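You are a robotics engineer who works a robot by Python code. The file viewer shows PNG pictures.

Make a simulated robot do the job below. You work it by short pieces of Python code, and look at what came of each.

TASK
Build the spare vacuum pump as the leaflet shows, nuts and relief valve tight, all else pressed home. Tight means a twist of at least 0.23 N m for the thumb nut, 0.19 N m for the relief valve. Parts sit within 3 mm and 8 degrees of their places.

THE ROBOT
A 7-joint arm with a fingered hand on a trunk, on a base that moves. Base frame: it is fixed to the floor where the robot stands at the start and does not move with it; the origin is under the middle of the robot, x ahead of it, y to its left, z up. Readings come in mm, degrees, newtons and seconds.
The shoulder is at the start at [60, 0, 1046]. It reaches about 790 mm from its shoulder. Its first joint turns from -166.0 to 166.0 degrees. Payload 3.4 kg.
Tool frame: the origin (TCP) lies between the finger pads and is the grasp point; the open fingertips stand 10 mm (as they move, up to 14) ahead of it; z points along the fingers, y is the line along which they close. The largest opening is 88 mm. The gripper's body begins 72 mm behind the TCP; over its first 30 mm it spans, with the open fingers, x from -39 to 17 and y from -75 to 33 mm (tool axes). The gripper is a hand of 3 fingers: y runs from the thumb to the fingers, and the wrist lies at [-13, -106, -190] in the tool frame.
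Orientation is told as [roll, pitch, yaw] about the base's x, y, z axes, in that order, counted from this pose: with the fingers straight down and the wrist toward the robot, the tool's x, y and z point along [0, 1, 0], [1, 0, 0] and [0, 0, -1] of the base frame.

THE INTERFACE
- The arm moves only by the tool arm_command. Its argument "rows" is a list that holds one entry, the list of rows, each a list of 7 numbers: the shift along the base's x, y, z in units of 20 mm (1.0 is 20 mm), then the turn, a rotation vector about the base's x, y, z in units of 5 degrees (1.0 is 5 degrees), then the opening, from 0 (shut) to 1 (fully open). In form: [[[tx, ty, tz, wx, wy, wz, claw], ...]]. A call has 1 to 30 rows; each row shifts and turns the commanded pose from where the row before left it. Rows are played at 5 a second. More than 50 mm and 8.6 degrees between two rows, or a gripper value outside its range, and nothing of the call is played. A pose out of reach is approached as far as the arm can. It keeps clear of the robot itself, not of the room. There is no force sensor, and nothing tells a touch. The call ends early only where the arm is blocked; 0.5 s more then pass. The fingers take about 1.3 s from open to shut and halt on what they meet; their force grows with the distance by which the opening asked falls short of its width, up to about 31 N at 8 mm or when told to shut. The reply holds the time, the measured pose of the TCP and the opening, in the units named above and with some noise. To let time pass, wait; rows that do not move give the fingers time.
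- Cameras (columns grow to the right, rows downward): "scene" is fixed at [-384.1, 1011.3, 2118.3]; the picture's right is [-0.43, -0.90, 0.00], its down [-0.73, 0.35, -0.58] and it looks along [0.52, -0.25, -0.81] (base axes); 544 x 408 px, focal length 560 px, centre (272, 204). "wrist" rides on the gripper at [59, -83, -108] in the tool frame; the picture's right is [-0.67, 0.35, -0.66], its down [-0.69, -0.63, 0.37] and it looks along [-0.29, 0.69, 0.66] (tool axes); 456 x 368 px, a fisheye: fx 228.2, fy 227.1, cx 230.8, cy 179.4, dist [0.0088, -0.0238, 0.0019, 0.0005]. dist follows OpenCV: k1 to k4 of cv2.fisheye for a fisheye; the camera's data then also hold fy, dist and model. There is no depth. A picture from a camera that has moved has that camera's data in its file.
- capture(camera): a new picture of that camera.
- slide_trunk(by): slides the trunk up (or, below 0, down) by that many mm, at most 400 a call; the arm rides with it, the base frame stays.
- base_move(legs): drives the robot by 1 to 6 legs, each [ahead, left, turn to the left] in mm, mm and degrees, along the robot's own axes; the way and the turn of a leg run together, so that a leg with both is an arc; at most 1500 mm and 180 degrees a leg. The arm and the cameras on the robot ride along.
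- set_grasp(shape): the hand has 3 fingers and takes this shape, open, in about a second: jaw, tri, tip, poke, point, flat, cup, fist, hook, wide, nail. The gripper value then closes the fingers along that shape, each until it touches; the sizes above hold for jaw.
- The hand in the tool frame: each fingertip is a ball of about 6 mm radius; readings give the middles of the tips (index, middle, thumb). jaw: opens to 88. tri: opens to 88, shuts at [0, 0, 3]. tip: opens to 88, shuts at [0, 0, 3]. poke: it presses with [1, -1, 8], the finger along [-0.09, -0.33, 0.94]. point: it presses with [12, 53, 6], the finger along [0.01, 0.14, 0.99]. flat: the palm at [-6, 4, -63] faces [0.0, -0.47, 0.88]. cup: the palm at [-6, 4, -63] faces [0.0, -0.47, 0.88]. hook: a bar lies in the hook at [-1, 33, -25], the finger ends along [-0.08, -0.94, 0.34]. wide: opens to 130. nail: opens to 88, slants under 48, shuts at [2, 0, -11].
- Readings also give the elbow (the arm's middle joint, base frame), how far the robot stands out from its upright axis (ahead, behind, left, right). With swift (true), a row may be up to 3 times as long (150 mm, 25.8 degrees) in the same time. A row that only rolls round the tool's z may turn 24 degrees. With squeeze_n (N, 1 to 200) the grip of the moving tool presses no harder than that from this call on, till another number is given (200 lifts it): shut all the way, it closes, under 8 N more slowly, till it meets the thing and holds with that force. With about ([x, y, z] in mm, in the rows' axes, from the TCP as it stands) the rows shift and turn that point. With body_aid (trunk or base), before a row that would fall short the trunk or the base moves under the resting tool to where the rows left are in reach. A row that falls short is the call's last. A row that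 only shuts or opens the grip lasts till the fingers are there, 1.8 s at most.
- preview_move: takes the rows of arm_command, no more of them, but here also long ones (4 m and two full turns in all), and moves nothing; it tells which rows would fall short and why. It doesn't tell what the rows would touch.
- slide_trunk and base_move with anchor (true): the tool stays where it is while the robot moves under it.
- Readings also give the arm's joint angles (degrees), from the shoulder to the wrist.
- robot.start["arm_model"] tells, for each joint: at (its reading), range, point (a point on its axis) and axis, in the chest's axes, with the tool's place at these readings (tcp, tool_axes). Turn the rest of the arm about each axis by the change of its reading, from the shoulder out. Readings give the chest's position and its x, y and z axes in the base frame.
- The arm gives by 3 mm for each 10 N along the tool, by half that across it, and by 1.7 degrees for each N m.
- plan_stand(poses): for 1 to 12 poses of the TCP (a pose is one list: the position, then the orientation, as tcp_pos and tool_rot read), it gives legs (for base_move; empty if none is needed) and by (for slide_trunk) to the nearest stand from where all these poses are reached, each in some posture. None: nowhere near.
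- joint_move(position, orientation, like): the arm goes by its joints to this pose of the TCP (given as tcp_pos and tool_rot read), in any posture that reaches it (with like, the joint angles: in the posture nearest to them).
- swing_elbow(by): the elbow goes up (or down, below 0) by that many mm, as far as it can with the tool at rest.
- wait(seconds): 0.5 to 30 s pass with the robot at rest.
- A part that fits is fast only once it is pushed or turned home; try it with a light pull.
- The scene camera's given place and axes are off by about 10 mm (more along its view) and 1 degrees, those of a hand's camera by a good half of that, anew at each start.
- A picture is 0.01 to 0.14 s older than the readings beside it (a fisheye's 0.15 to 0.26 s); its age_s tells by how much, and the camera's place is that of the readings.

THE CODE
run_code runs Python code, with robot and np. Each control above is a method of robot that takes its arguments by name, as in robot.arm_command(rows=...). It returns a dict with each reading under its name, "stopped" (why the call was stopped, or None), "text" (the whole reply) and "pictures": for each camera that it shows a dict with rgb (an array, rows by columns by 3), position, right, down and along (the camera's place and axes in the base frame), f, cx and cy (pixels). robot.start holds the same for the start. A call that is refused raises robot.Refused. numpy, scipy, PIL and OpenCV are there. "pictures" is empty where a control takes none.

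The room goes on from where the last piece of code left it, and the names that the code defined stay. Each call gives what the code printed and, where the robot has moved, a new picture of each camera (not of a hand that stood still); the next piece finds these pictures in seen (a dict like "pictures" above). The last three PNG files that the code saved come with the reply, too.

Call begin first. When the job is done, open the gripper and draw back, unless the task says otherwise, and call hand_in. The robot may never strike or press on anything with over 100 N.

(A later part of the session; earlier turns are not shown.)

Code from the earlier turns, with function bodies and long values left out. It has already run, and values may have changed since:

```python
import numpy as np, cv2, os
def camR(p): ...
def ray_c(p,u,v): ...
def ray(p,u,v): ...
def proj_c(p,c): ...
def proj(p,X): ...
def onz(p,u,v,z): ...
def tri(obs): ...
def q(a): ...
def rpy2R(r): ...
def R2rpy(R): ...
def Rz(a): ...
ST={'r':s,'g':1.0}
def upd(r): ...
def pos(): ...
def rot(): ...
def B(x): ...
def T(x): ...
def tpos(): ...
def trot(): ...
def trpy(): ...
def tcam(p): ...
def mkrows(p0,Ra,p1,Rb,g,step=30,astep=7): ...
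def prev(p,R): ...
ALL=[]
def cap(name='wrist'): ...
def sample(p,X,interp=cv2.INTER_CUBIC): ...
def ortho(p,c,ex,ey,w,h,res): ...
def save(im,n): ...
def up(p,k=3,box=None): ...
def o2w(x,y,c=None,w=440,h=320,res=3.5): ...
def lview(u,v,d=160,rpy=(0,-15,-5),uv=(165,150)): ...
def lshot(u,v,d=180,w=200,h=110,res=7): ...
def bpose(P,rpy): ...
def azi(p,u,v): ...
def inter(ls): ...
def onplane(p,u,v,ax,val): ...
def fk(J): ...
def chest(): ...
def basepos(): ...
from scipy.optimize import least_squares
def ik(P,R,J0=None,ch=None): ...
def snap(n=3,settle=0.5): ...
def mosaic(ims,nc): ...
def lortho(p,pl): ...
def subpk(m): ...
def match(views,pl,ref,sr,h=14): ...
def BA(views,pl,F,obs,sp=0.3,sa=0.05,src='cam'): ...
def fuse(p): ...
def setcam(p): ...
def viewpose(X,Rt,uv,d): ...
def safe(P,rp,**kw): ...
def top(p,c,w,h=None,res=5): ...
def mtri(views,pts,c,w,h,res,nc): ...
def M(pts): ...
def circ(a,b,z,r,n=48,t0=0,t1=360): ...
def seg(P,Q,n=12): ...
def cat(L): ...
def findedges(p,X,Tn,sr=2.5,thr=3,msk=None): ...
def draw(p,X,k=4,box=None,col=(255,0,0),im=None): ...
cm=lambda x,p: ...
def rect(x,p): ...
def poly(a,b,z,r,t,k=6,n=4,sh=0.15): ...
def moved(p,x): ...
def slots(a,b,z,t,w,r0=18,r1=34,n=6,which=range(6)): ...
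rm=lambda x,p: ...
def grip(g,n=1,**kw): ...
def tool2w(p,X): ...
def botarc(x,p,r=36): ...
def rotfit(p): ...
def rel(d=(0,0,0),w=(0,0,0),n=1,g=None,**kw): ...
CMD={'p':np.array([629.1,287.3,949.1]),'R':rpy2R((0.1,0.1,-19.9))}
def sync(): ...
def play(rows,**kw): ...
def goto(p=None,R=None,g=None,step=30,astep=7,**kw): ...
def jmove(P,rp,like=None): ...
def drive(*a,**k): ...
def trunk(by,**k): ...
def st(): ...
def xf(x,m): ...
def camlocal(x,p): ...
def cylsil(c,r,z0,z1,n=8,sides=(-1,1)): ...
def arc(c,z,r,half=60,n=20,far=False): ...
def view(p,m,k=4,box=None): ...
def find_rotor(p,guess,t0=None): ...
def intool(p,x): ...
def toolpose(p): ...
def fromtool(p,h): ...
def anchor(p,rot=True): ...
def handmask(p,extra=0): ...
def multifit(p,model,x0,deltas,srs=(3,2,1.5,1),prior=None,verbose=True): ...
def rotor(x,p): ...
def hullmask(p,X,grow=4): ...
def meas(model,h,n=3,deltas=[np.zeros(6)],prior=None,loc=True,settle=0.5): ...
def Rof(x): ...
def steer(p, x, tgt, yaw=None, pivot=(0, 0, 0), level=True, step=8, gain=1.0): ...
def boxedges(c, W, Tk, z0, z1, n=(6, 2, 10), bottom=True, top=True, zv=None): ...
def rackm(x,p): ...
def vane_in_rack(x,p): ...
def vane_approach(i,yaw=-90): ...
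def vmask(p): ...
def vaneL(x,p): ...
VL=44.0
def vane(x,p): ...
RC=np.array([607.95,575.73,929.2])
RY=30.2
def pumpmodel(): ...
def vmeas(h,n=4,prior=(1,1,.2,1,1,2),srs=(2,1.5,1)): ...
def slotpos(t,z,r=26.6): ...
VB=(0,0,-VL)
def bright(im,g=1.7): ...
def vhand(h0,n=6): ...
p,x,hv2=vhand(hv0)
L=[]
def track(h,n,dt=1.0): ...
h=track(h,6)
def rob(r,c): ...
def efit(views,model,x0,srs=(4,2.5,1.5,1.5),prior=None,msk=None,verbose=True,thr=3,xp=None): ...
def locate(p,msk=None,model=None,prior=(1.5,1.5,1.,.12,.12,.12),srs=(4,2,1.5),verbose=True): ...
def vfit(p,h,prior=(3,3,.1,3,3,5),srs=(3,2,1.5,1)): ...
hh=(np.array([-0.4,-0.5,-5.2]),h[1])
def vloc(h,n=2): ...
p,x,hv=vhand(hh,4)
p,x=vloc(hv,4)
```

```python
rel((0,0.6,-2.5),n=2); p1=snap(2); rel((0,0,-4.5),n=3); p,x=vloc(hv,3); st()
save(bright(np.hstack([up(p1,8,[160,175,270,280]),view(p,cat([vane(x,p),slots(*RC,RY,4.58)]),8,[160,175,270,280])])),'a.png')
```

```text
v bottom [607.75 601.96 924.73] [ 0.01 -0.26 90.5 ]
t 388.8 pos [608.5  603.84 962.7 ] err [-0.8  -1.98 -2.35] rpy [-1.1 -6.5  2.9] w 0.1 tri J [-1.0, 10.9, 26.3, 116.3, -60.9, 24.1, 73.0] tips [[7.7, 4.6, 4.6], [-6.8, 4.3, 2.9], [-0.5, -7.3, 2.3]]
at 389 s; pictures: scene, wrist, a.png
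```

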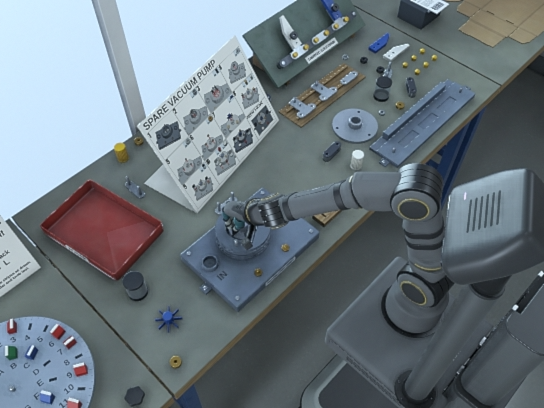

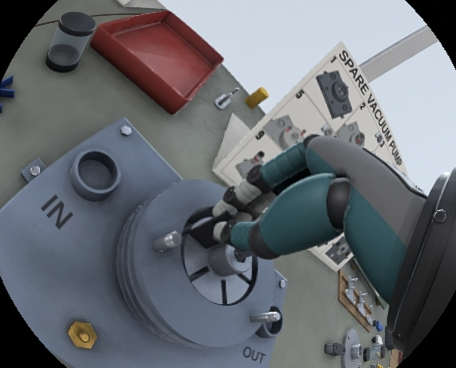

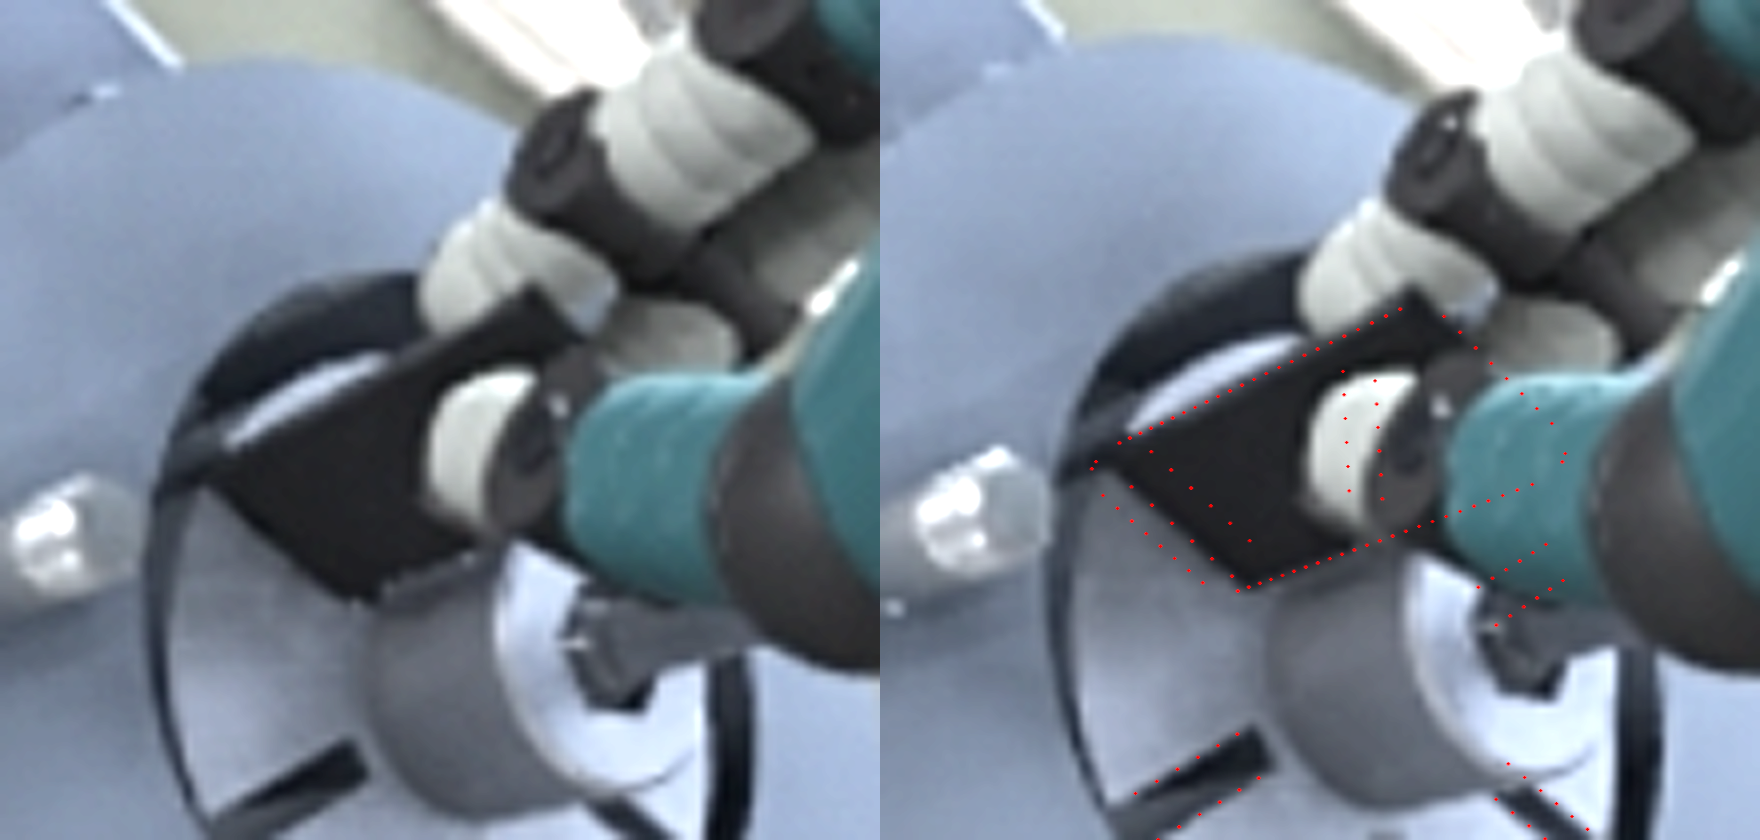

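```python
rel((0,0,-17),n=6); p,x=vloc(hv,2); st(); grip(0.15,2,squeeze_n=200); goto(CMD['p']+[0,0,45],step=10)
p=snap(); locate(p); 
save(bright(top(p,[*RC[:2],929],110,110,8),1.4),'a.png')
```

```text
v bottom [607.94 602.39 908.01] [-0.01 -0.27 90.45]
t 391.0 pos [608.26 604.89 945.5 ] err [-1.05 -0.93 -2.55] rpy [-1.1 -6.5  2.8] w 0.1 tri J [-3.0, 12.9, 24.3, 117.3, -67.7, 23.0, 80.0] tips [[7.7, 4.6, 4.6], [-5.6, 4.0, 4.0], [-1.6, -6.5, 2.0]]
  loc [ 0.16 -0.96  0.64  0.02  0.09 -0.  ] n 216 med 0.11
at 394 s; pictures: scene, wrist, a.png
```

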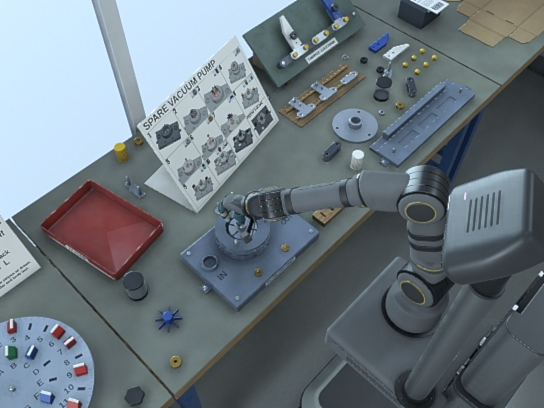

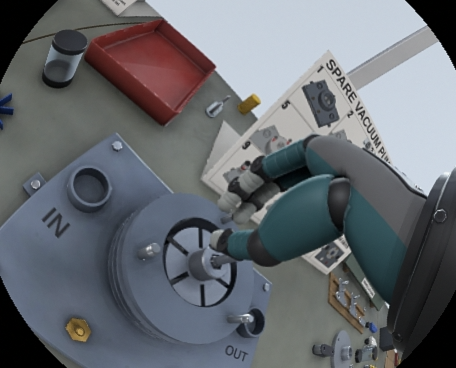

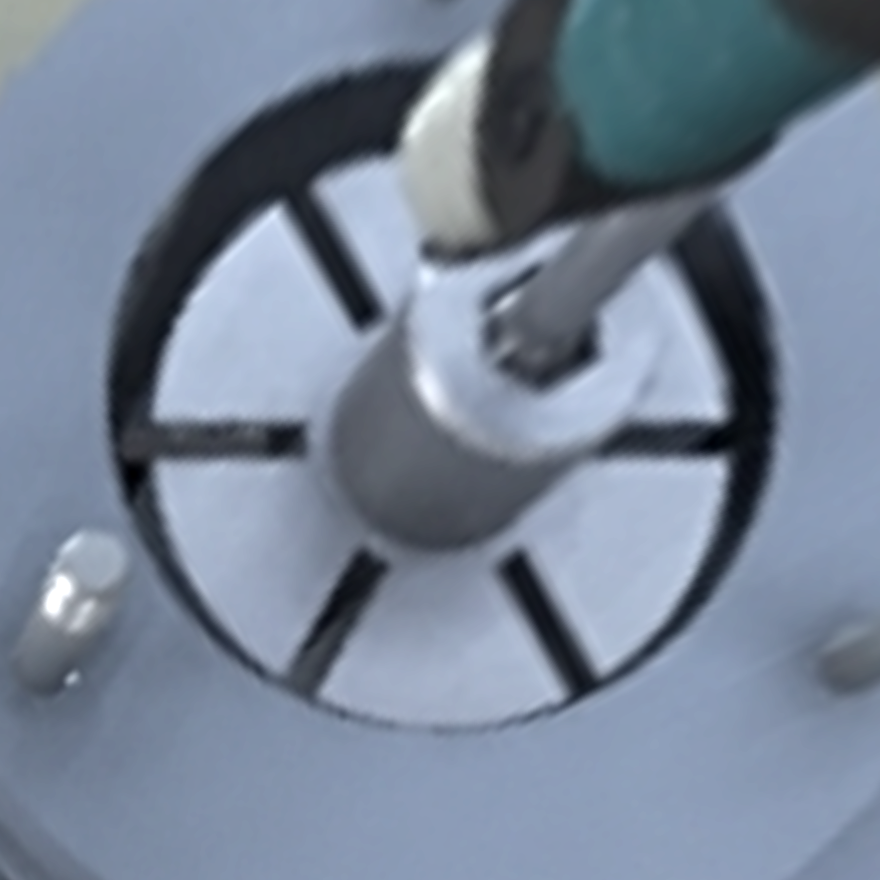

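```python
goto(CMD['p']+[0,0,15]); grip(0.8)
SV=[]
for uv,rp,d in [((125,235),(0,8,0),155),((150,200),(0,0,-50),170),((150,200),(0,0,40),170)]:
    P,dw=viewpose(slotpos(90,929,22),rp,uv,d); P[2]=max(P[2],992); print(P,dw)
    if safe(P,rp): p=snap(8); locate(p); SV.append(p)
save(bright(mosaic([top(p,slotpos(90,929,20),64,64,10) for p in SV],3),1.8),'a.png')
```

```text
[648.74 554.16 992.  ] [ 0.17 -0.11 -0.98]
  loc [-0.15 -0.85  0.37 -0.02  0.07 -0.04] n 234 med 0.12
[575.26 567.88 992.  ] [ 0.23 -0.43 -0.87]
  loc [-0.76 -1.11  0.42  0.03 -0.03 -0.11] n 236 med 0.13
[637.72 565.12 992.  ] [ 0.43  0.23 -0.87]
  loc [ 0.53  0.15  0.79  0.02  0.05 -0.04] n 237 med 0.12
at 405 s; pictures: scene, wrist, a.png
```

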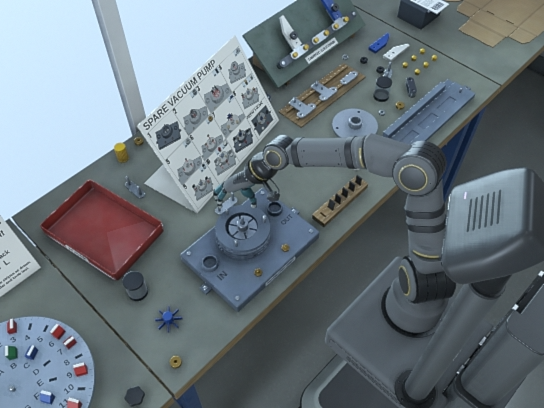

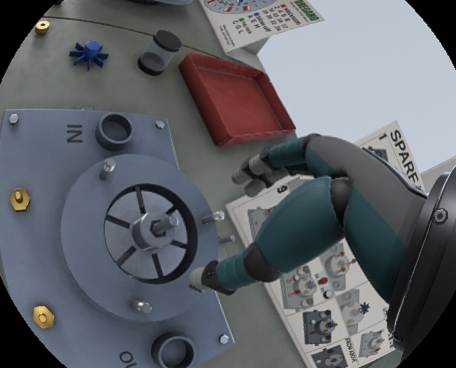

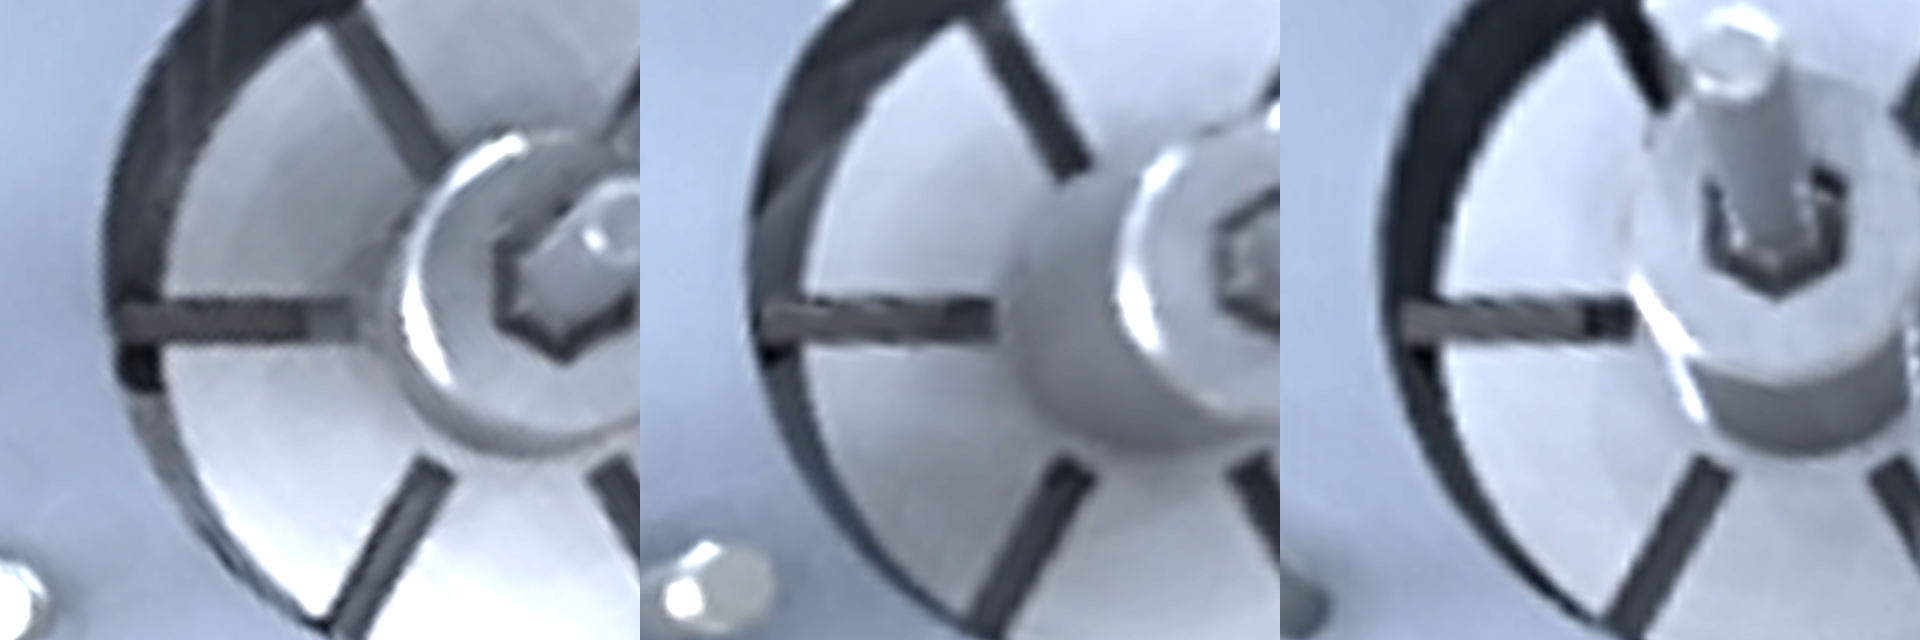

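```python
goto([620,560,1060],(0,0,0))
ims=[]
for sh_ in('point','poke'):
    r=upd(robot.set_grasp(shape=sh_)); r=grip(1.0,3); print(sh_,r['fingertips']); p=snap(1); ims.append(up(p,3,[170,100,456,320])); r=grip(0.0,3); print(sh_,r['fingertips']);p=snap(1); ims.append(up(p,3,[170,100,456,320]))
save(mosaic(ims,2),'a.png')
```

```text
point [[11.9, 53.2, 0.4], [-8.9, -5.8, -48.2], [14.9, 25.9, -22.8]]
point [[11.9, 53.2, 0.4], [-8.9, -5.8, -48.2], [14.9, 25.9, -22.8]]
poke [[2.0, -0.2, 1.7], [-6.7, -3.2, -40.3], [5.4, -2.7, -34.1]]
poke [[2.0, -0.2, 1.7], [-6.7, -3.2, -40.3], [5.4, -2.7, -34.1]]
at 415 s; pictures: scene, wrist, a.png
```

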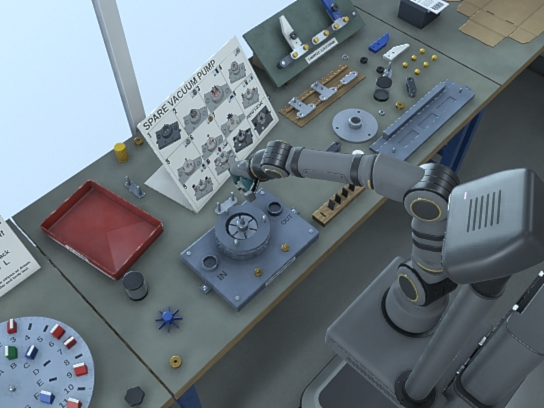

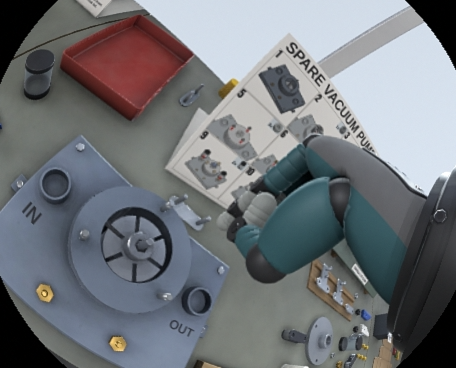

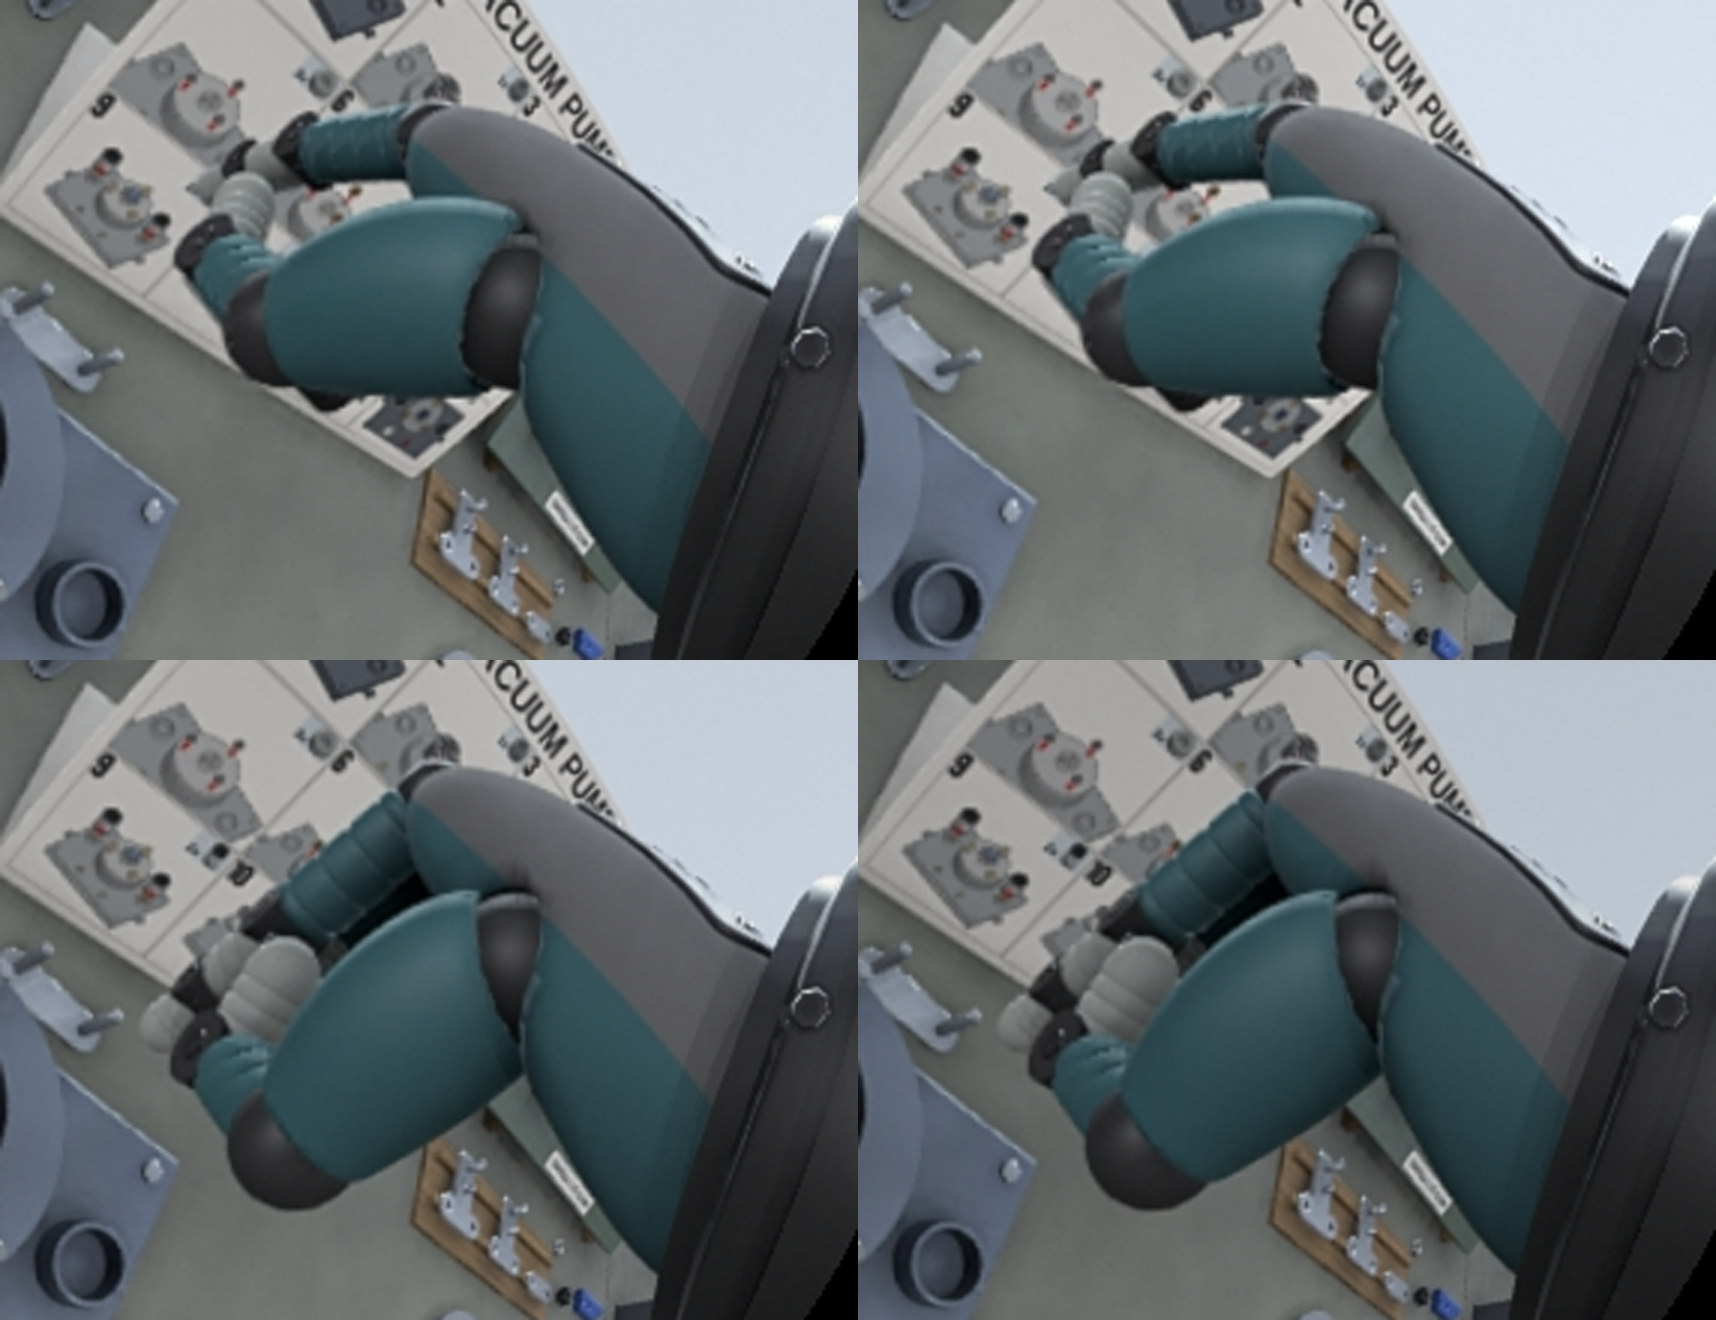

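```python
upd(robot.set_grasp(shape='tri')); r=grip(1.0,2); print(r['fingertips'])
def tiptool(p,i,r=6.3):
    return p['tips'][i]
def vane_r(p,t):
    # brightness profile along a slot
    rs=np.arange(12,46,0.25); X=np.array([[slotpos(t,929,r)+Rz(t)@[0,o,0] for r in rs] for o in(-0.7,0,0.7)])
    return rs,sample(p,X).astype(float).mean((0,2))
TH_=np.array([0,-49.7,1.0])
def thumb_to(X,yaw=0,**k): R=rpy2R((0,0,yaw)); return goto(np.array(X)-R@TH_,R,**k)
thumb_to(slotpos(90,1000,38)); thumb_to(slotpos(90,942,38),step=12); p=snap(2); locate(p); anchor(p); print(p['tips'])
thumb_to(slotpos(90,937,38),step=3); p=snap(2); locate(p); anchor(p); print(toolpose(p)[0]+toolpose(p)[1]@TH_)
thumb_to(slotpos(90,932.5,38),step=1.5); p1=snap(2); locate(p1); print(toolpose(p1)[0]+toolpose(p1)[1]@TH_,p1['tips'][2])
thumb_to(slotpos(90,932.5,28),step=1.2); p2=snap(2); locate(p2); print(toolpose(p2)[0]+toolpose(p2)[1]@TH_,p2['tips'][2])
thumb_to(slotpos(90,940,28),step=1.5); thumb_to(slotpos(90,990,28),step=15); p3=snap(5); locate(p3)
save(bright(mosaic([top(p,slotpos(90,929,20),64,64,10) for p in (p1,p2,p3)],3),1.8),'a.png')
```

```text
[[7.2, 47.9, 3.3], [-6.9, 49.5, 3.6], [-0.4, -50.4, 1.0]]
  loc [-0.85 -0.59  0.29  0.05  0.01 -0.05] n 152 med 0.11
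[[  7.2  47.9   3.3]
 [ -6.9  49.5   3.6]
 [ -0.4 -50.4   1. ]]
  loc [ 0.04  0.05  1.13  0.13  0.   -0.04] n 150 med 0.1
[607.88 614.21 937.41]
  loc [-0.7  -0.48  0.36  0.14  0.04 -0.01] n 146 med 0.1
[607.48 613.56 932.98] [  0.5 -50.8   1. ]
  loc [-0.35 -1.18  0.45  0.15  0.04 -0.02] n 150 med 0.12
[608.24 605.12 933.11] [ -0.3 -50.3   1.6]
  loc [ 0.   -0.85  0.62  0.1   0.02 -0.03] n 186 med 0.11
at 430 s; pictures: scene, wrist, a.png
```

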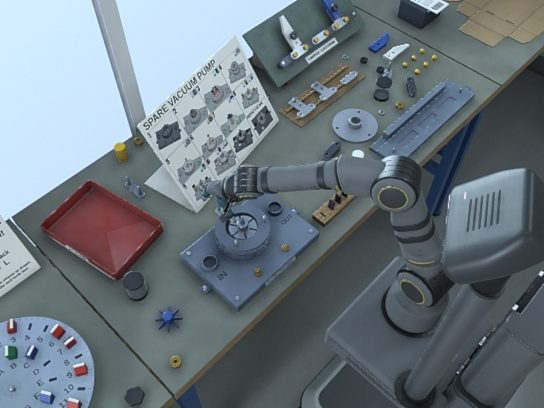

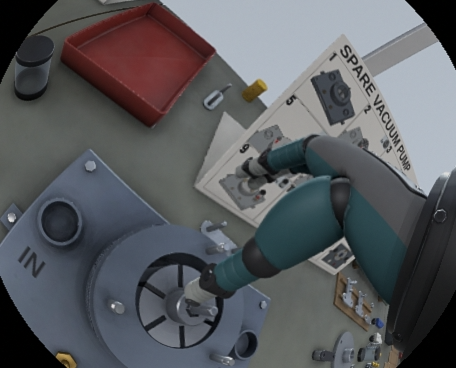

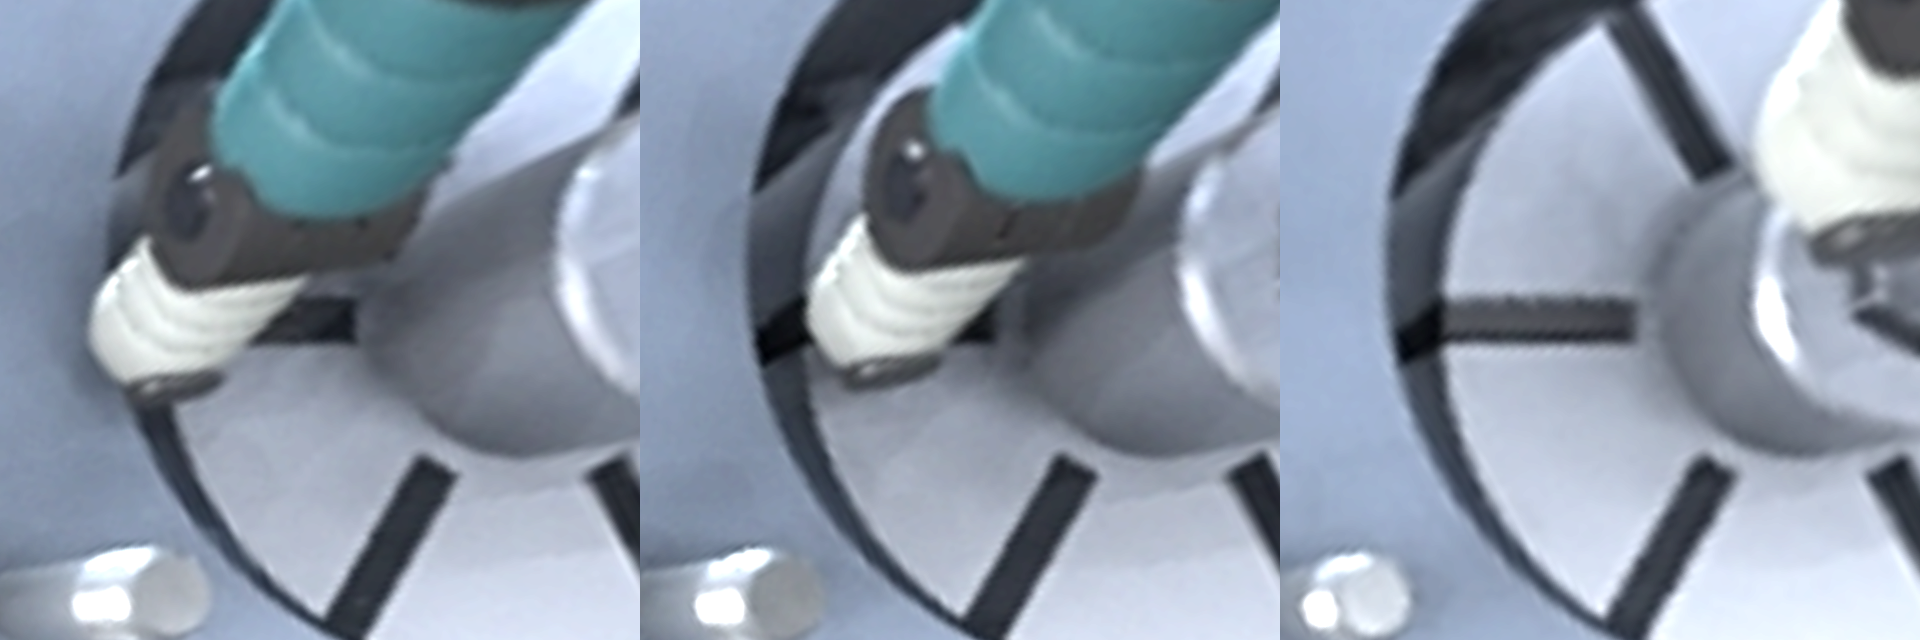

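```python
def vane_pick(i,f=5):
    yaw=-90; V=np.array([509.9,370.4,901.2])+Rz(0.2)@[0,-30*i,0]
    goto([CMD['p'][0],CMD['p'][1],1010],step=20); goto([V[0]+20,V[1]+10,1000],(0,0,yaw),g=0.16,squeeze_n=200)
    goto(V+[0,0,24],(0,0,yaw),step=15); p=snap(2)
    x=multifit(p,vane_in_rack,[*V,0,0,0.2],[np.array([0,d,0,0,0,0]) for d in(-1,1)],prior=[5,5,.3,.7,.7,.7]); anchor(p)
    mid=np.array([-0.2,-0.3,2.5]); Rt=rpy2R((0,0,yaw+0.2)); P=x[:3]+[0,0,-9]-Rt@mid
    goto(P,Rt,step=6); grip(0.0,3,squeeze_n=f); pg=snap(1); x[:3]=x[:3]; h0=intool(pg,np.r_[x[:3],0,0,0.2]); print('h0',h0[0],pg['tips'].tolist())
    goto(CMD['p']+[0,0,24],step=5); goto(CMD['p']+[0,0,40],step=14)
    return h0
def vane_over(t,h0,r=26.3):
    yaw=(t-90+90)%180-90
    goto([630,370,1030],(0,0,yaw*0.5),step=30); p,x,h=vhand(h0,3)
    goto([640,350,1030],(0,0,yaw),step=30); p,x,h=vhand((np.r_[h[0][:2],h0[0][2]],h[1]),5); ST['im']=view(p,vane(x,p),6,[160,175,270,280])
    ty=yaw+90.2; Rd=Rz(ty)@h[1].T; P=slotpos(t,990,r)-Rd@(h[0]+h[1]@VB)
    goto(P,Rd,step=25); goto(P-[0,0,45],step=12)
    p,x=vloc(h); steer(p,x,slotpos(t,936,r),ty,VB,step=4); p,x=vloc(h); steer(p,x,slotpos(t,931.5,r),ty,VB,step=3); p,x=vloc(h,4); print(slotpos(t,931,r)); st()
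    ST['im']=np.hstack([ST['im'],view(p,cat([vane(x,p),slots(*RC,RY,4.58)]),6,[160,175,270,280])])
    return p,x,h,ty
h0=vane_pick(1); p,x,h,ty=vane_over(270,h0); save(bright(ST['im']),'a.png')
```

```text
mfit [511.57 338.81 901.22   0.51   0.71   0.08] 199
h0 [ 1.03 -1.61 -7.99] [[8.3, 4.8, 3.9], [-7.8, 5.4, 4.0], [0.7, -7.1, 3.4]]
  vane in tool [-0.07 -1.52 -7.99] [ 1.85 -2.49 35.95] [ 2.15  1.01 86.9 ]
  vane in tool [ 0.19 -1.13 -8.  ] [ 0.99 -2.75 35.96] [ 0.71  1.89 86.15]
  v bottom [607.19 548.97 944.72] [-0.55  0.35 89.98]
  steer [ 0.63  0.12 -8.71] [ 0.55 -0.35  0.22]
  v bottom [608.35 548.63 935.96] [ 0.08 -0.39 90.54]
  steer [-0.07  0.84 -4.47] [-0.08  0.39 -0.34]
  v bottom [607.4  549.53 931.65] [ 0.08  0.37 89.88]
[608.04 549.43 931.  ]
t 454.8 pos [610.26 550.01 967.1 ] err [ 0.21 -0.14 -0.77] rpy [-1.1 -1.9  3.8] w 0.0 tri J [-1.6, 7.6, 15.1, 116.7, -31.4, 20.6, 38.3] tips [[8.2, 4.8, 4.1], [-7.6, 5.1, 4.3], [-1.2, -6.9, 3.7]]
at 455 s; pictures: scene, wrist, a.png
```

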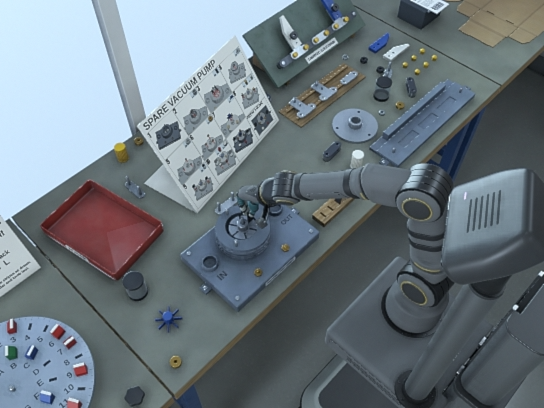

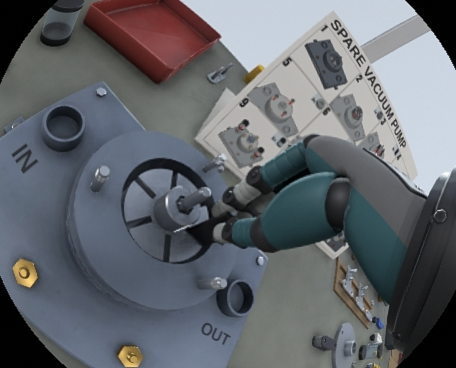

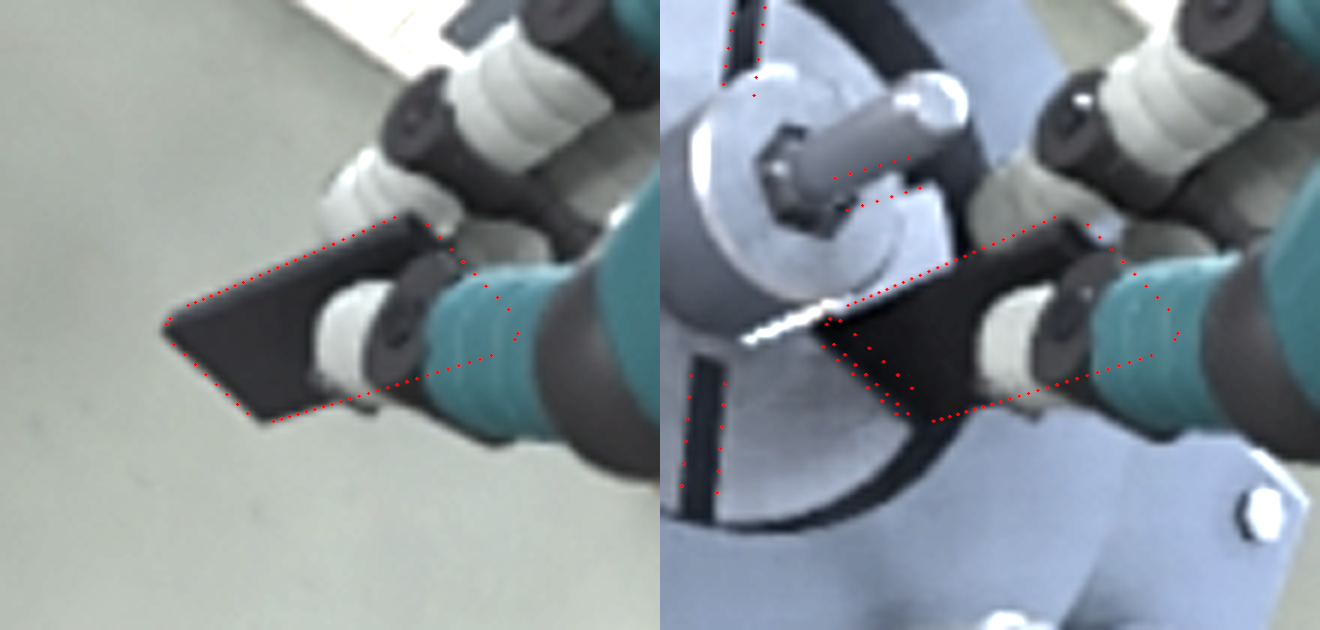

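```python
def vane_try(p,x,h,ty,t,r=26.3,off=0.0):
    n=Rz(t)@[0,1,0]
    steer(p,x,slotpos(t,929.3,r)+off*n,ty,VB,step=1.5); p1=snap(2); rel((0,0,-4.5),n=3); p,x=vloc(h,3); st()
    save(bright(np.hstack([view(p1,vane(fromtool(p1,h),p1),8,[160,175,270,280]),view(p,cat([vane(x,p),slots(*RC,RY,4.58)]),8,[160,175,270,280])])),'a.png'); return p,x
p,x=vane_try(p,x,h,ty,270)
```

```text
steer [ 0.41 -0.05 -2.34] [-0.08 -0.37  0.32]
  v bottom [608.39 549.49 924.96] [-0.01 -0.18 90.27]
t 457.7 pos [610.48 550.57 959.6 ] err [ 0.01  0.46 -1.43] rpy [-1.1 -2.3  4.1] w 0.0 tri J [-2.5, 8.2, 14.2, 117.5, -34.3, 18.8, 40.8] tips [[6.7, 5.1, 4.2], [-7.6, 5.1, 4.3], [-0.9, -7.1, 3.1]]
at 458 s; pictures: scene, wrist, a.png
```

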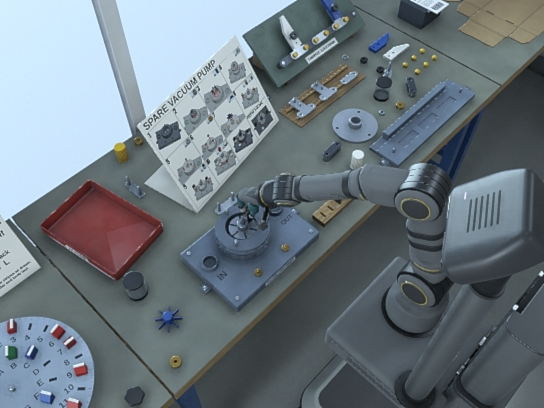

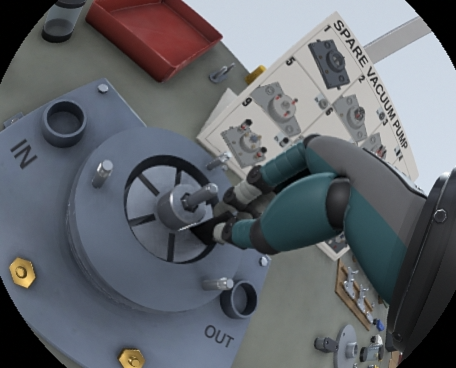

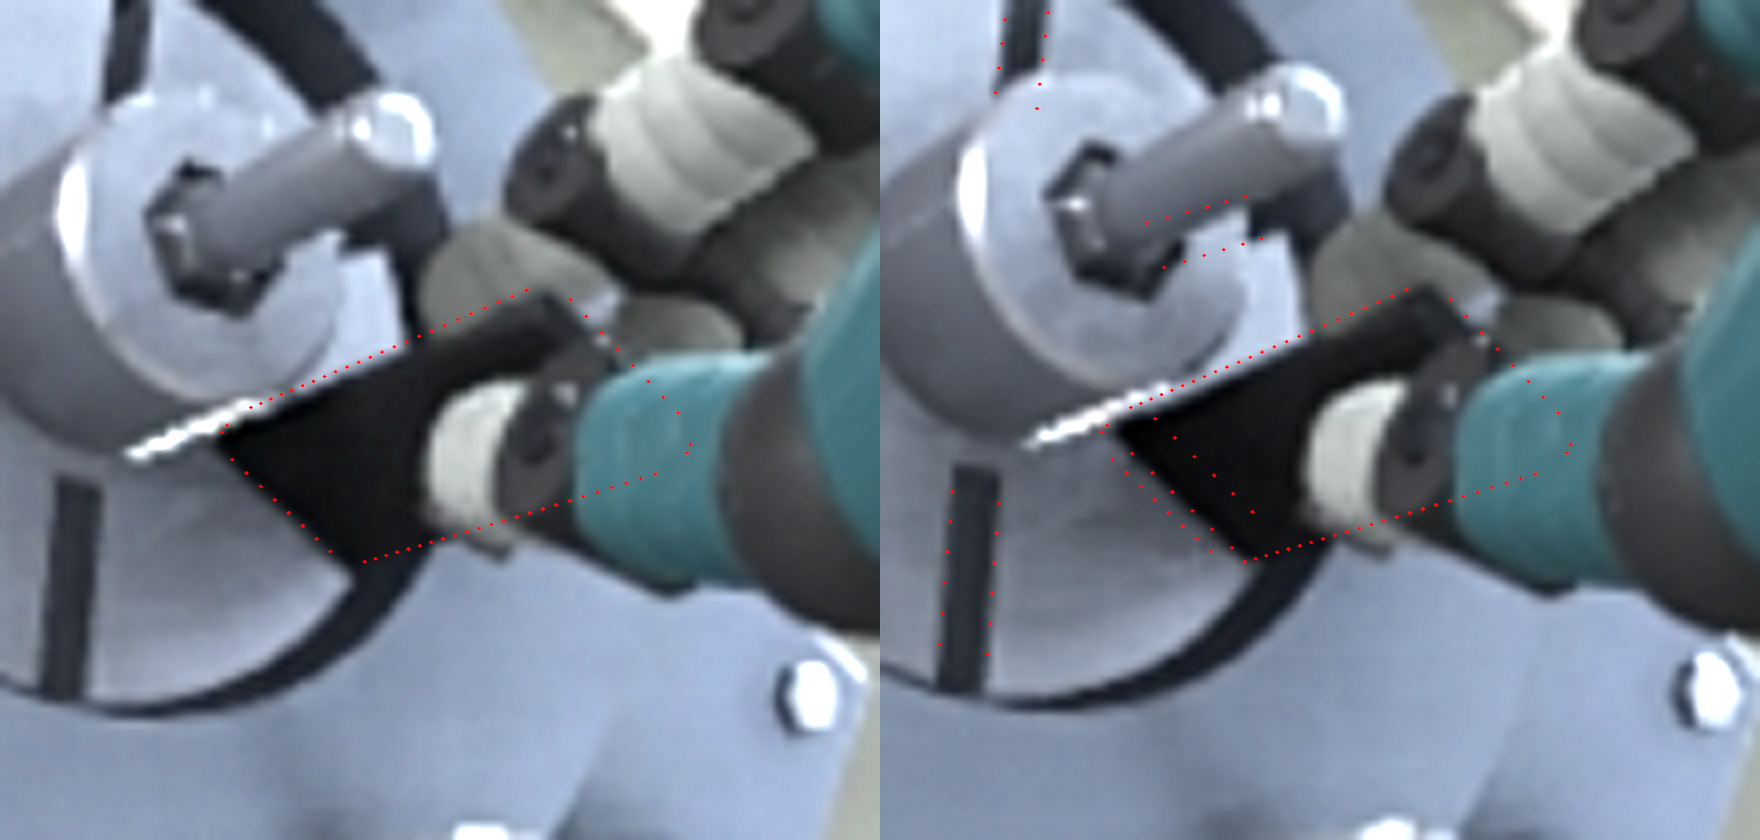

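```python
def vane_finish(t):
    rel((0,0,-17),n=6); st(); grip(0.15,2,squeeze_n=200); goto(CMD['p']+[0,0,55],step=12); grip(0.6)
    p=snap(4); locate(p); save(bright(top(p,[*RC[:2],929],100,100,8),1.5),'a.png')
vane_finish(270)
h0=vane_pick(2); p,x,h,ty=vane_over(210,h0); save(bright(ST['im']),'b.png')
```

```text
t 459.2 pos [611.11 550.55 943.9 ] err [ 0.64  0.44 -0.13] rpy [-1.1 -2.3  4.1] w 0.0 tri J [-4.8, 10.1, 11.9, 118.5, -39.7, 16.5, 46.4] tips [[6.7, 5.1, 4.2], [-8.5, 4.6, 4.0], [-0.9, -7.1, 3.1]]
  loc [ 0.34 -0.15  0.76  0.02  0.1   0.01] n 245 med 0.1
  mfit [511.15 308.47 901.23   0.79   1.07   0.09] 208
h0 [ 0.66  1.03 -8.04] [[7.5, 5.7, 3.3], [-7.9, 5.5, 3.2], [-0.2, -6.9, 2.0]]
  vane in tool [-1.02  0.19 -8.06] [-0.96 -1.92 35.89] [ 1.6   2.19 87.06]
  vane in tool [-1.1   0.31 -8.05] [-0.9  -1.94 35.89] [ 2.59  1.07 87.01]
  v bottom [583.87 565.75 944.39] [ 0.24 -0.07 30.37]
  steer [ 1.39 -3.1  -8.4 ] [-0.24  0.07 -0.17]
  v bottom [584.99 561.76 936.02] [-0.17 -0.47 29.91]
  steer [ 0.52  0.64 -4.52] [0.17 0.47 0.29]
  v bottom [585.47 561.95 931.28] [-0.21  0.27 30.39]
[585.22 562.5  931.  ]
t 488.1 pos [586.86 562.5  965.8 ] err [-1.22  1.96 -2.22] rpy [ -0.8  -3.  -56.6] w 0.0 tri J [-14.4, 21.7, 20.6, 99.6, -51.1, 71.1, 113.0] tips [[6.3, 4.8, 2.4], [-7.9, 5.5, 3.2], [-1.2, -6.8, 3.7]]
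at 488 s; pictures: scene, wrist, a.png, b.png
```

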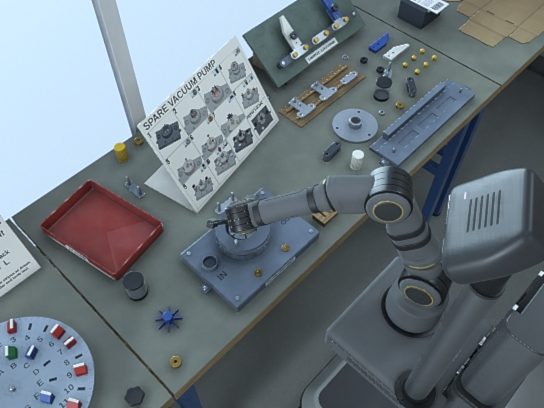

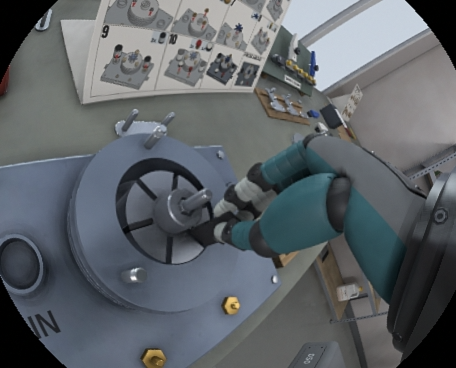

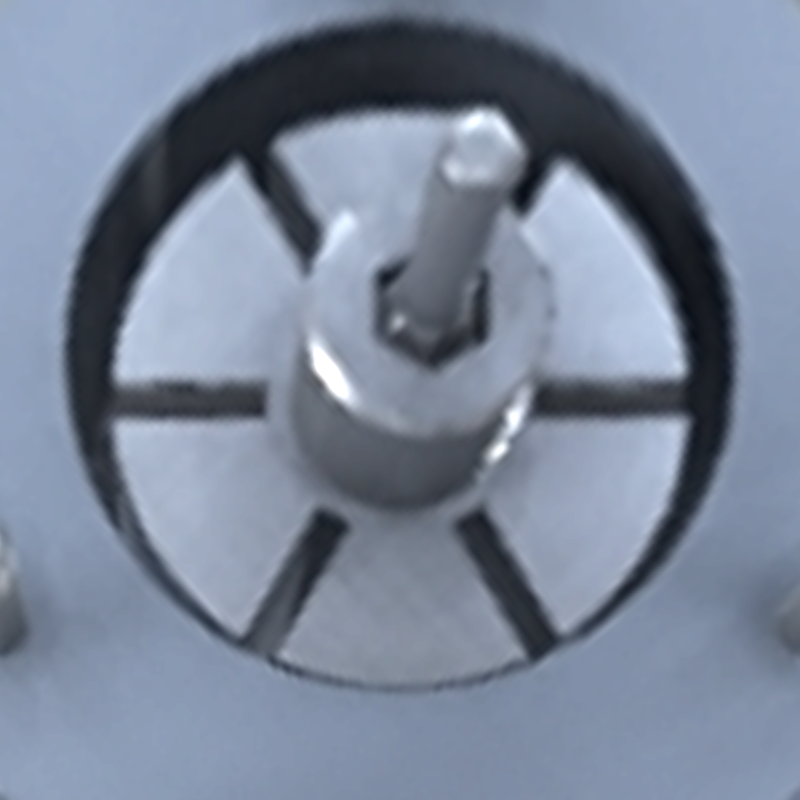

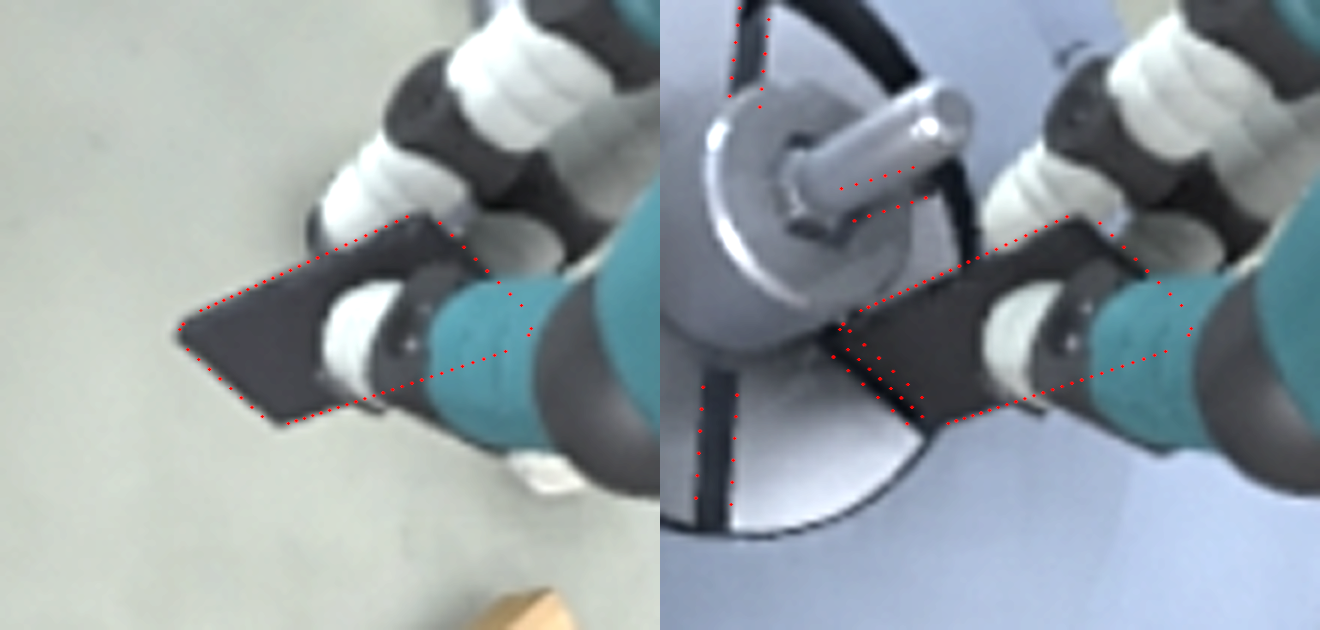

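```python
p,x=vane_try(p,x,h,ty,210)
```

```text
steer [-0.42  0.42 -1.97] [ 0.21 -0.27 -0.19]
  v bottom [585.27 561.97 924.81] [ 0.08 -0.14 30.33]
t 490.7 pos [587.14 562.4  959.6 ] err [-0.52  1.44 -1.95] rpy [ -0.2  -3.1 -56.6] w 0.0 tri J [-14.5, 21.9, 20.4, 100.6, -51.6, 69.9, 114.3] tips [[7.0, 5.8, 2.6], [-7.9, 5.5, 3.2], [-1.2, -6.8, 3.7]]
at 491 s; pictures: scene, wrist, a.png
```

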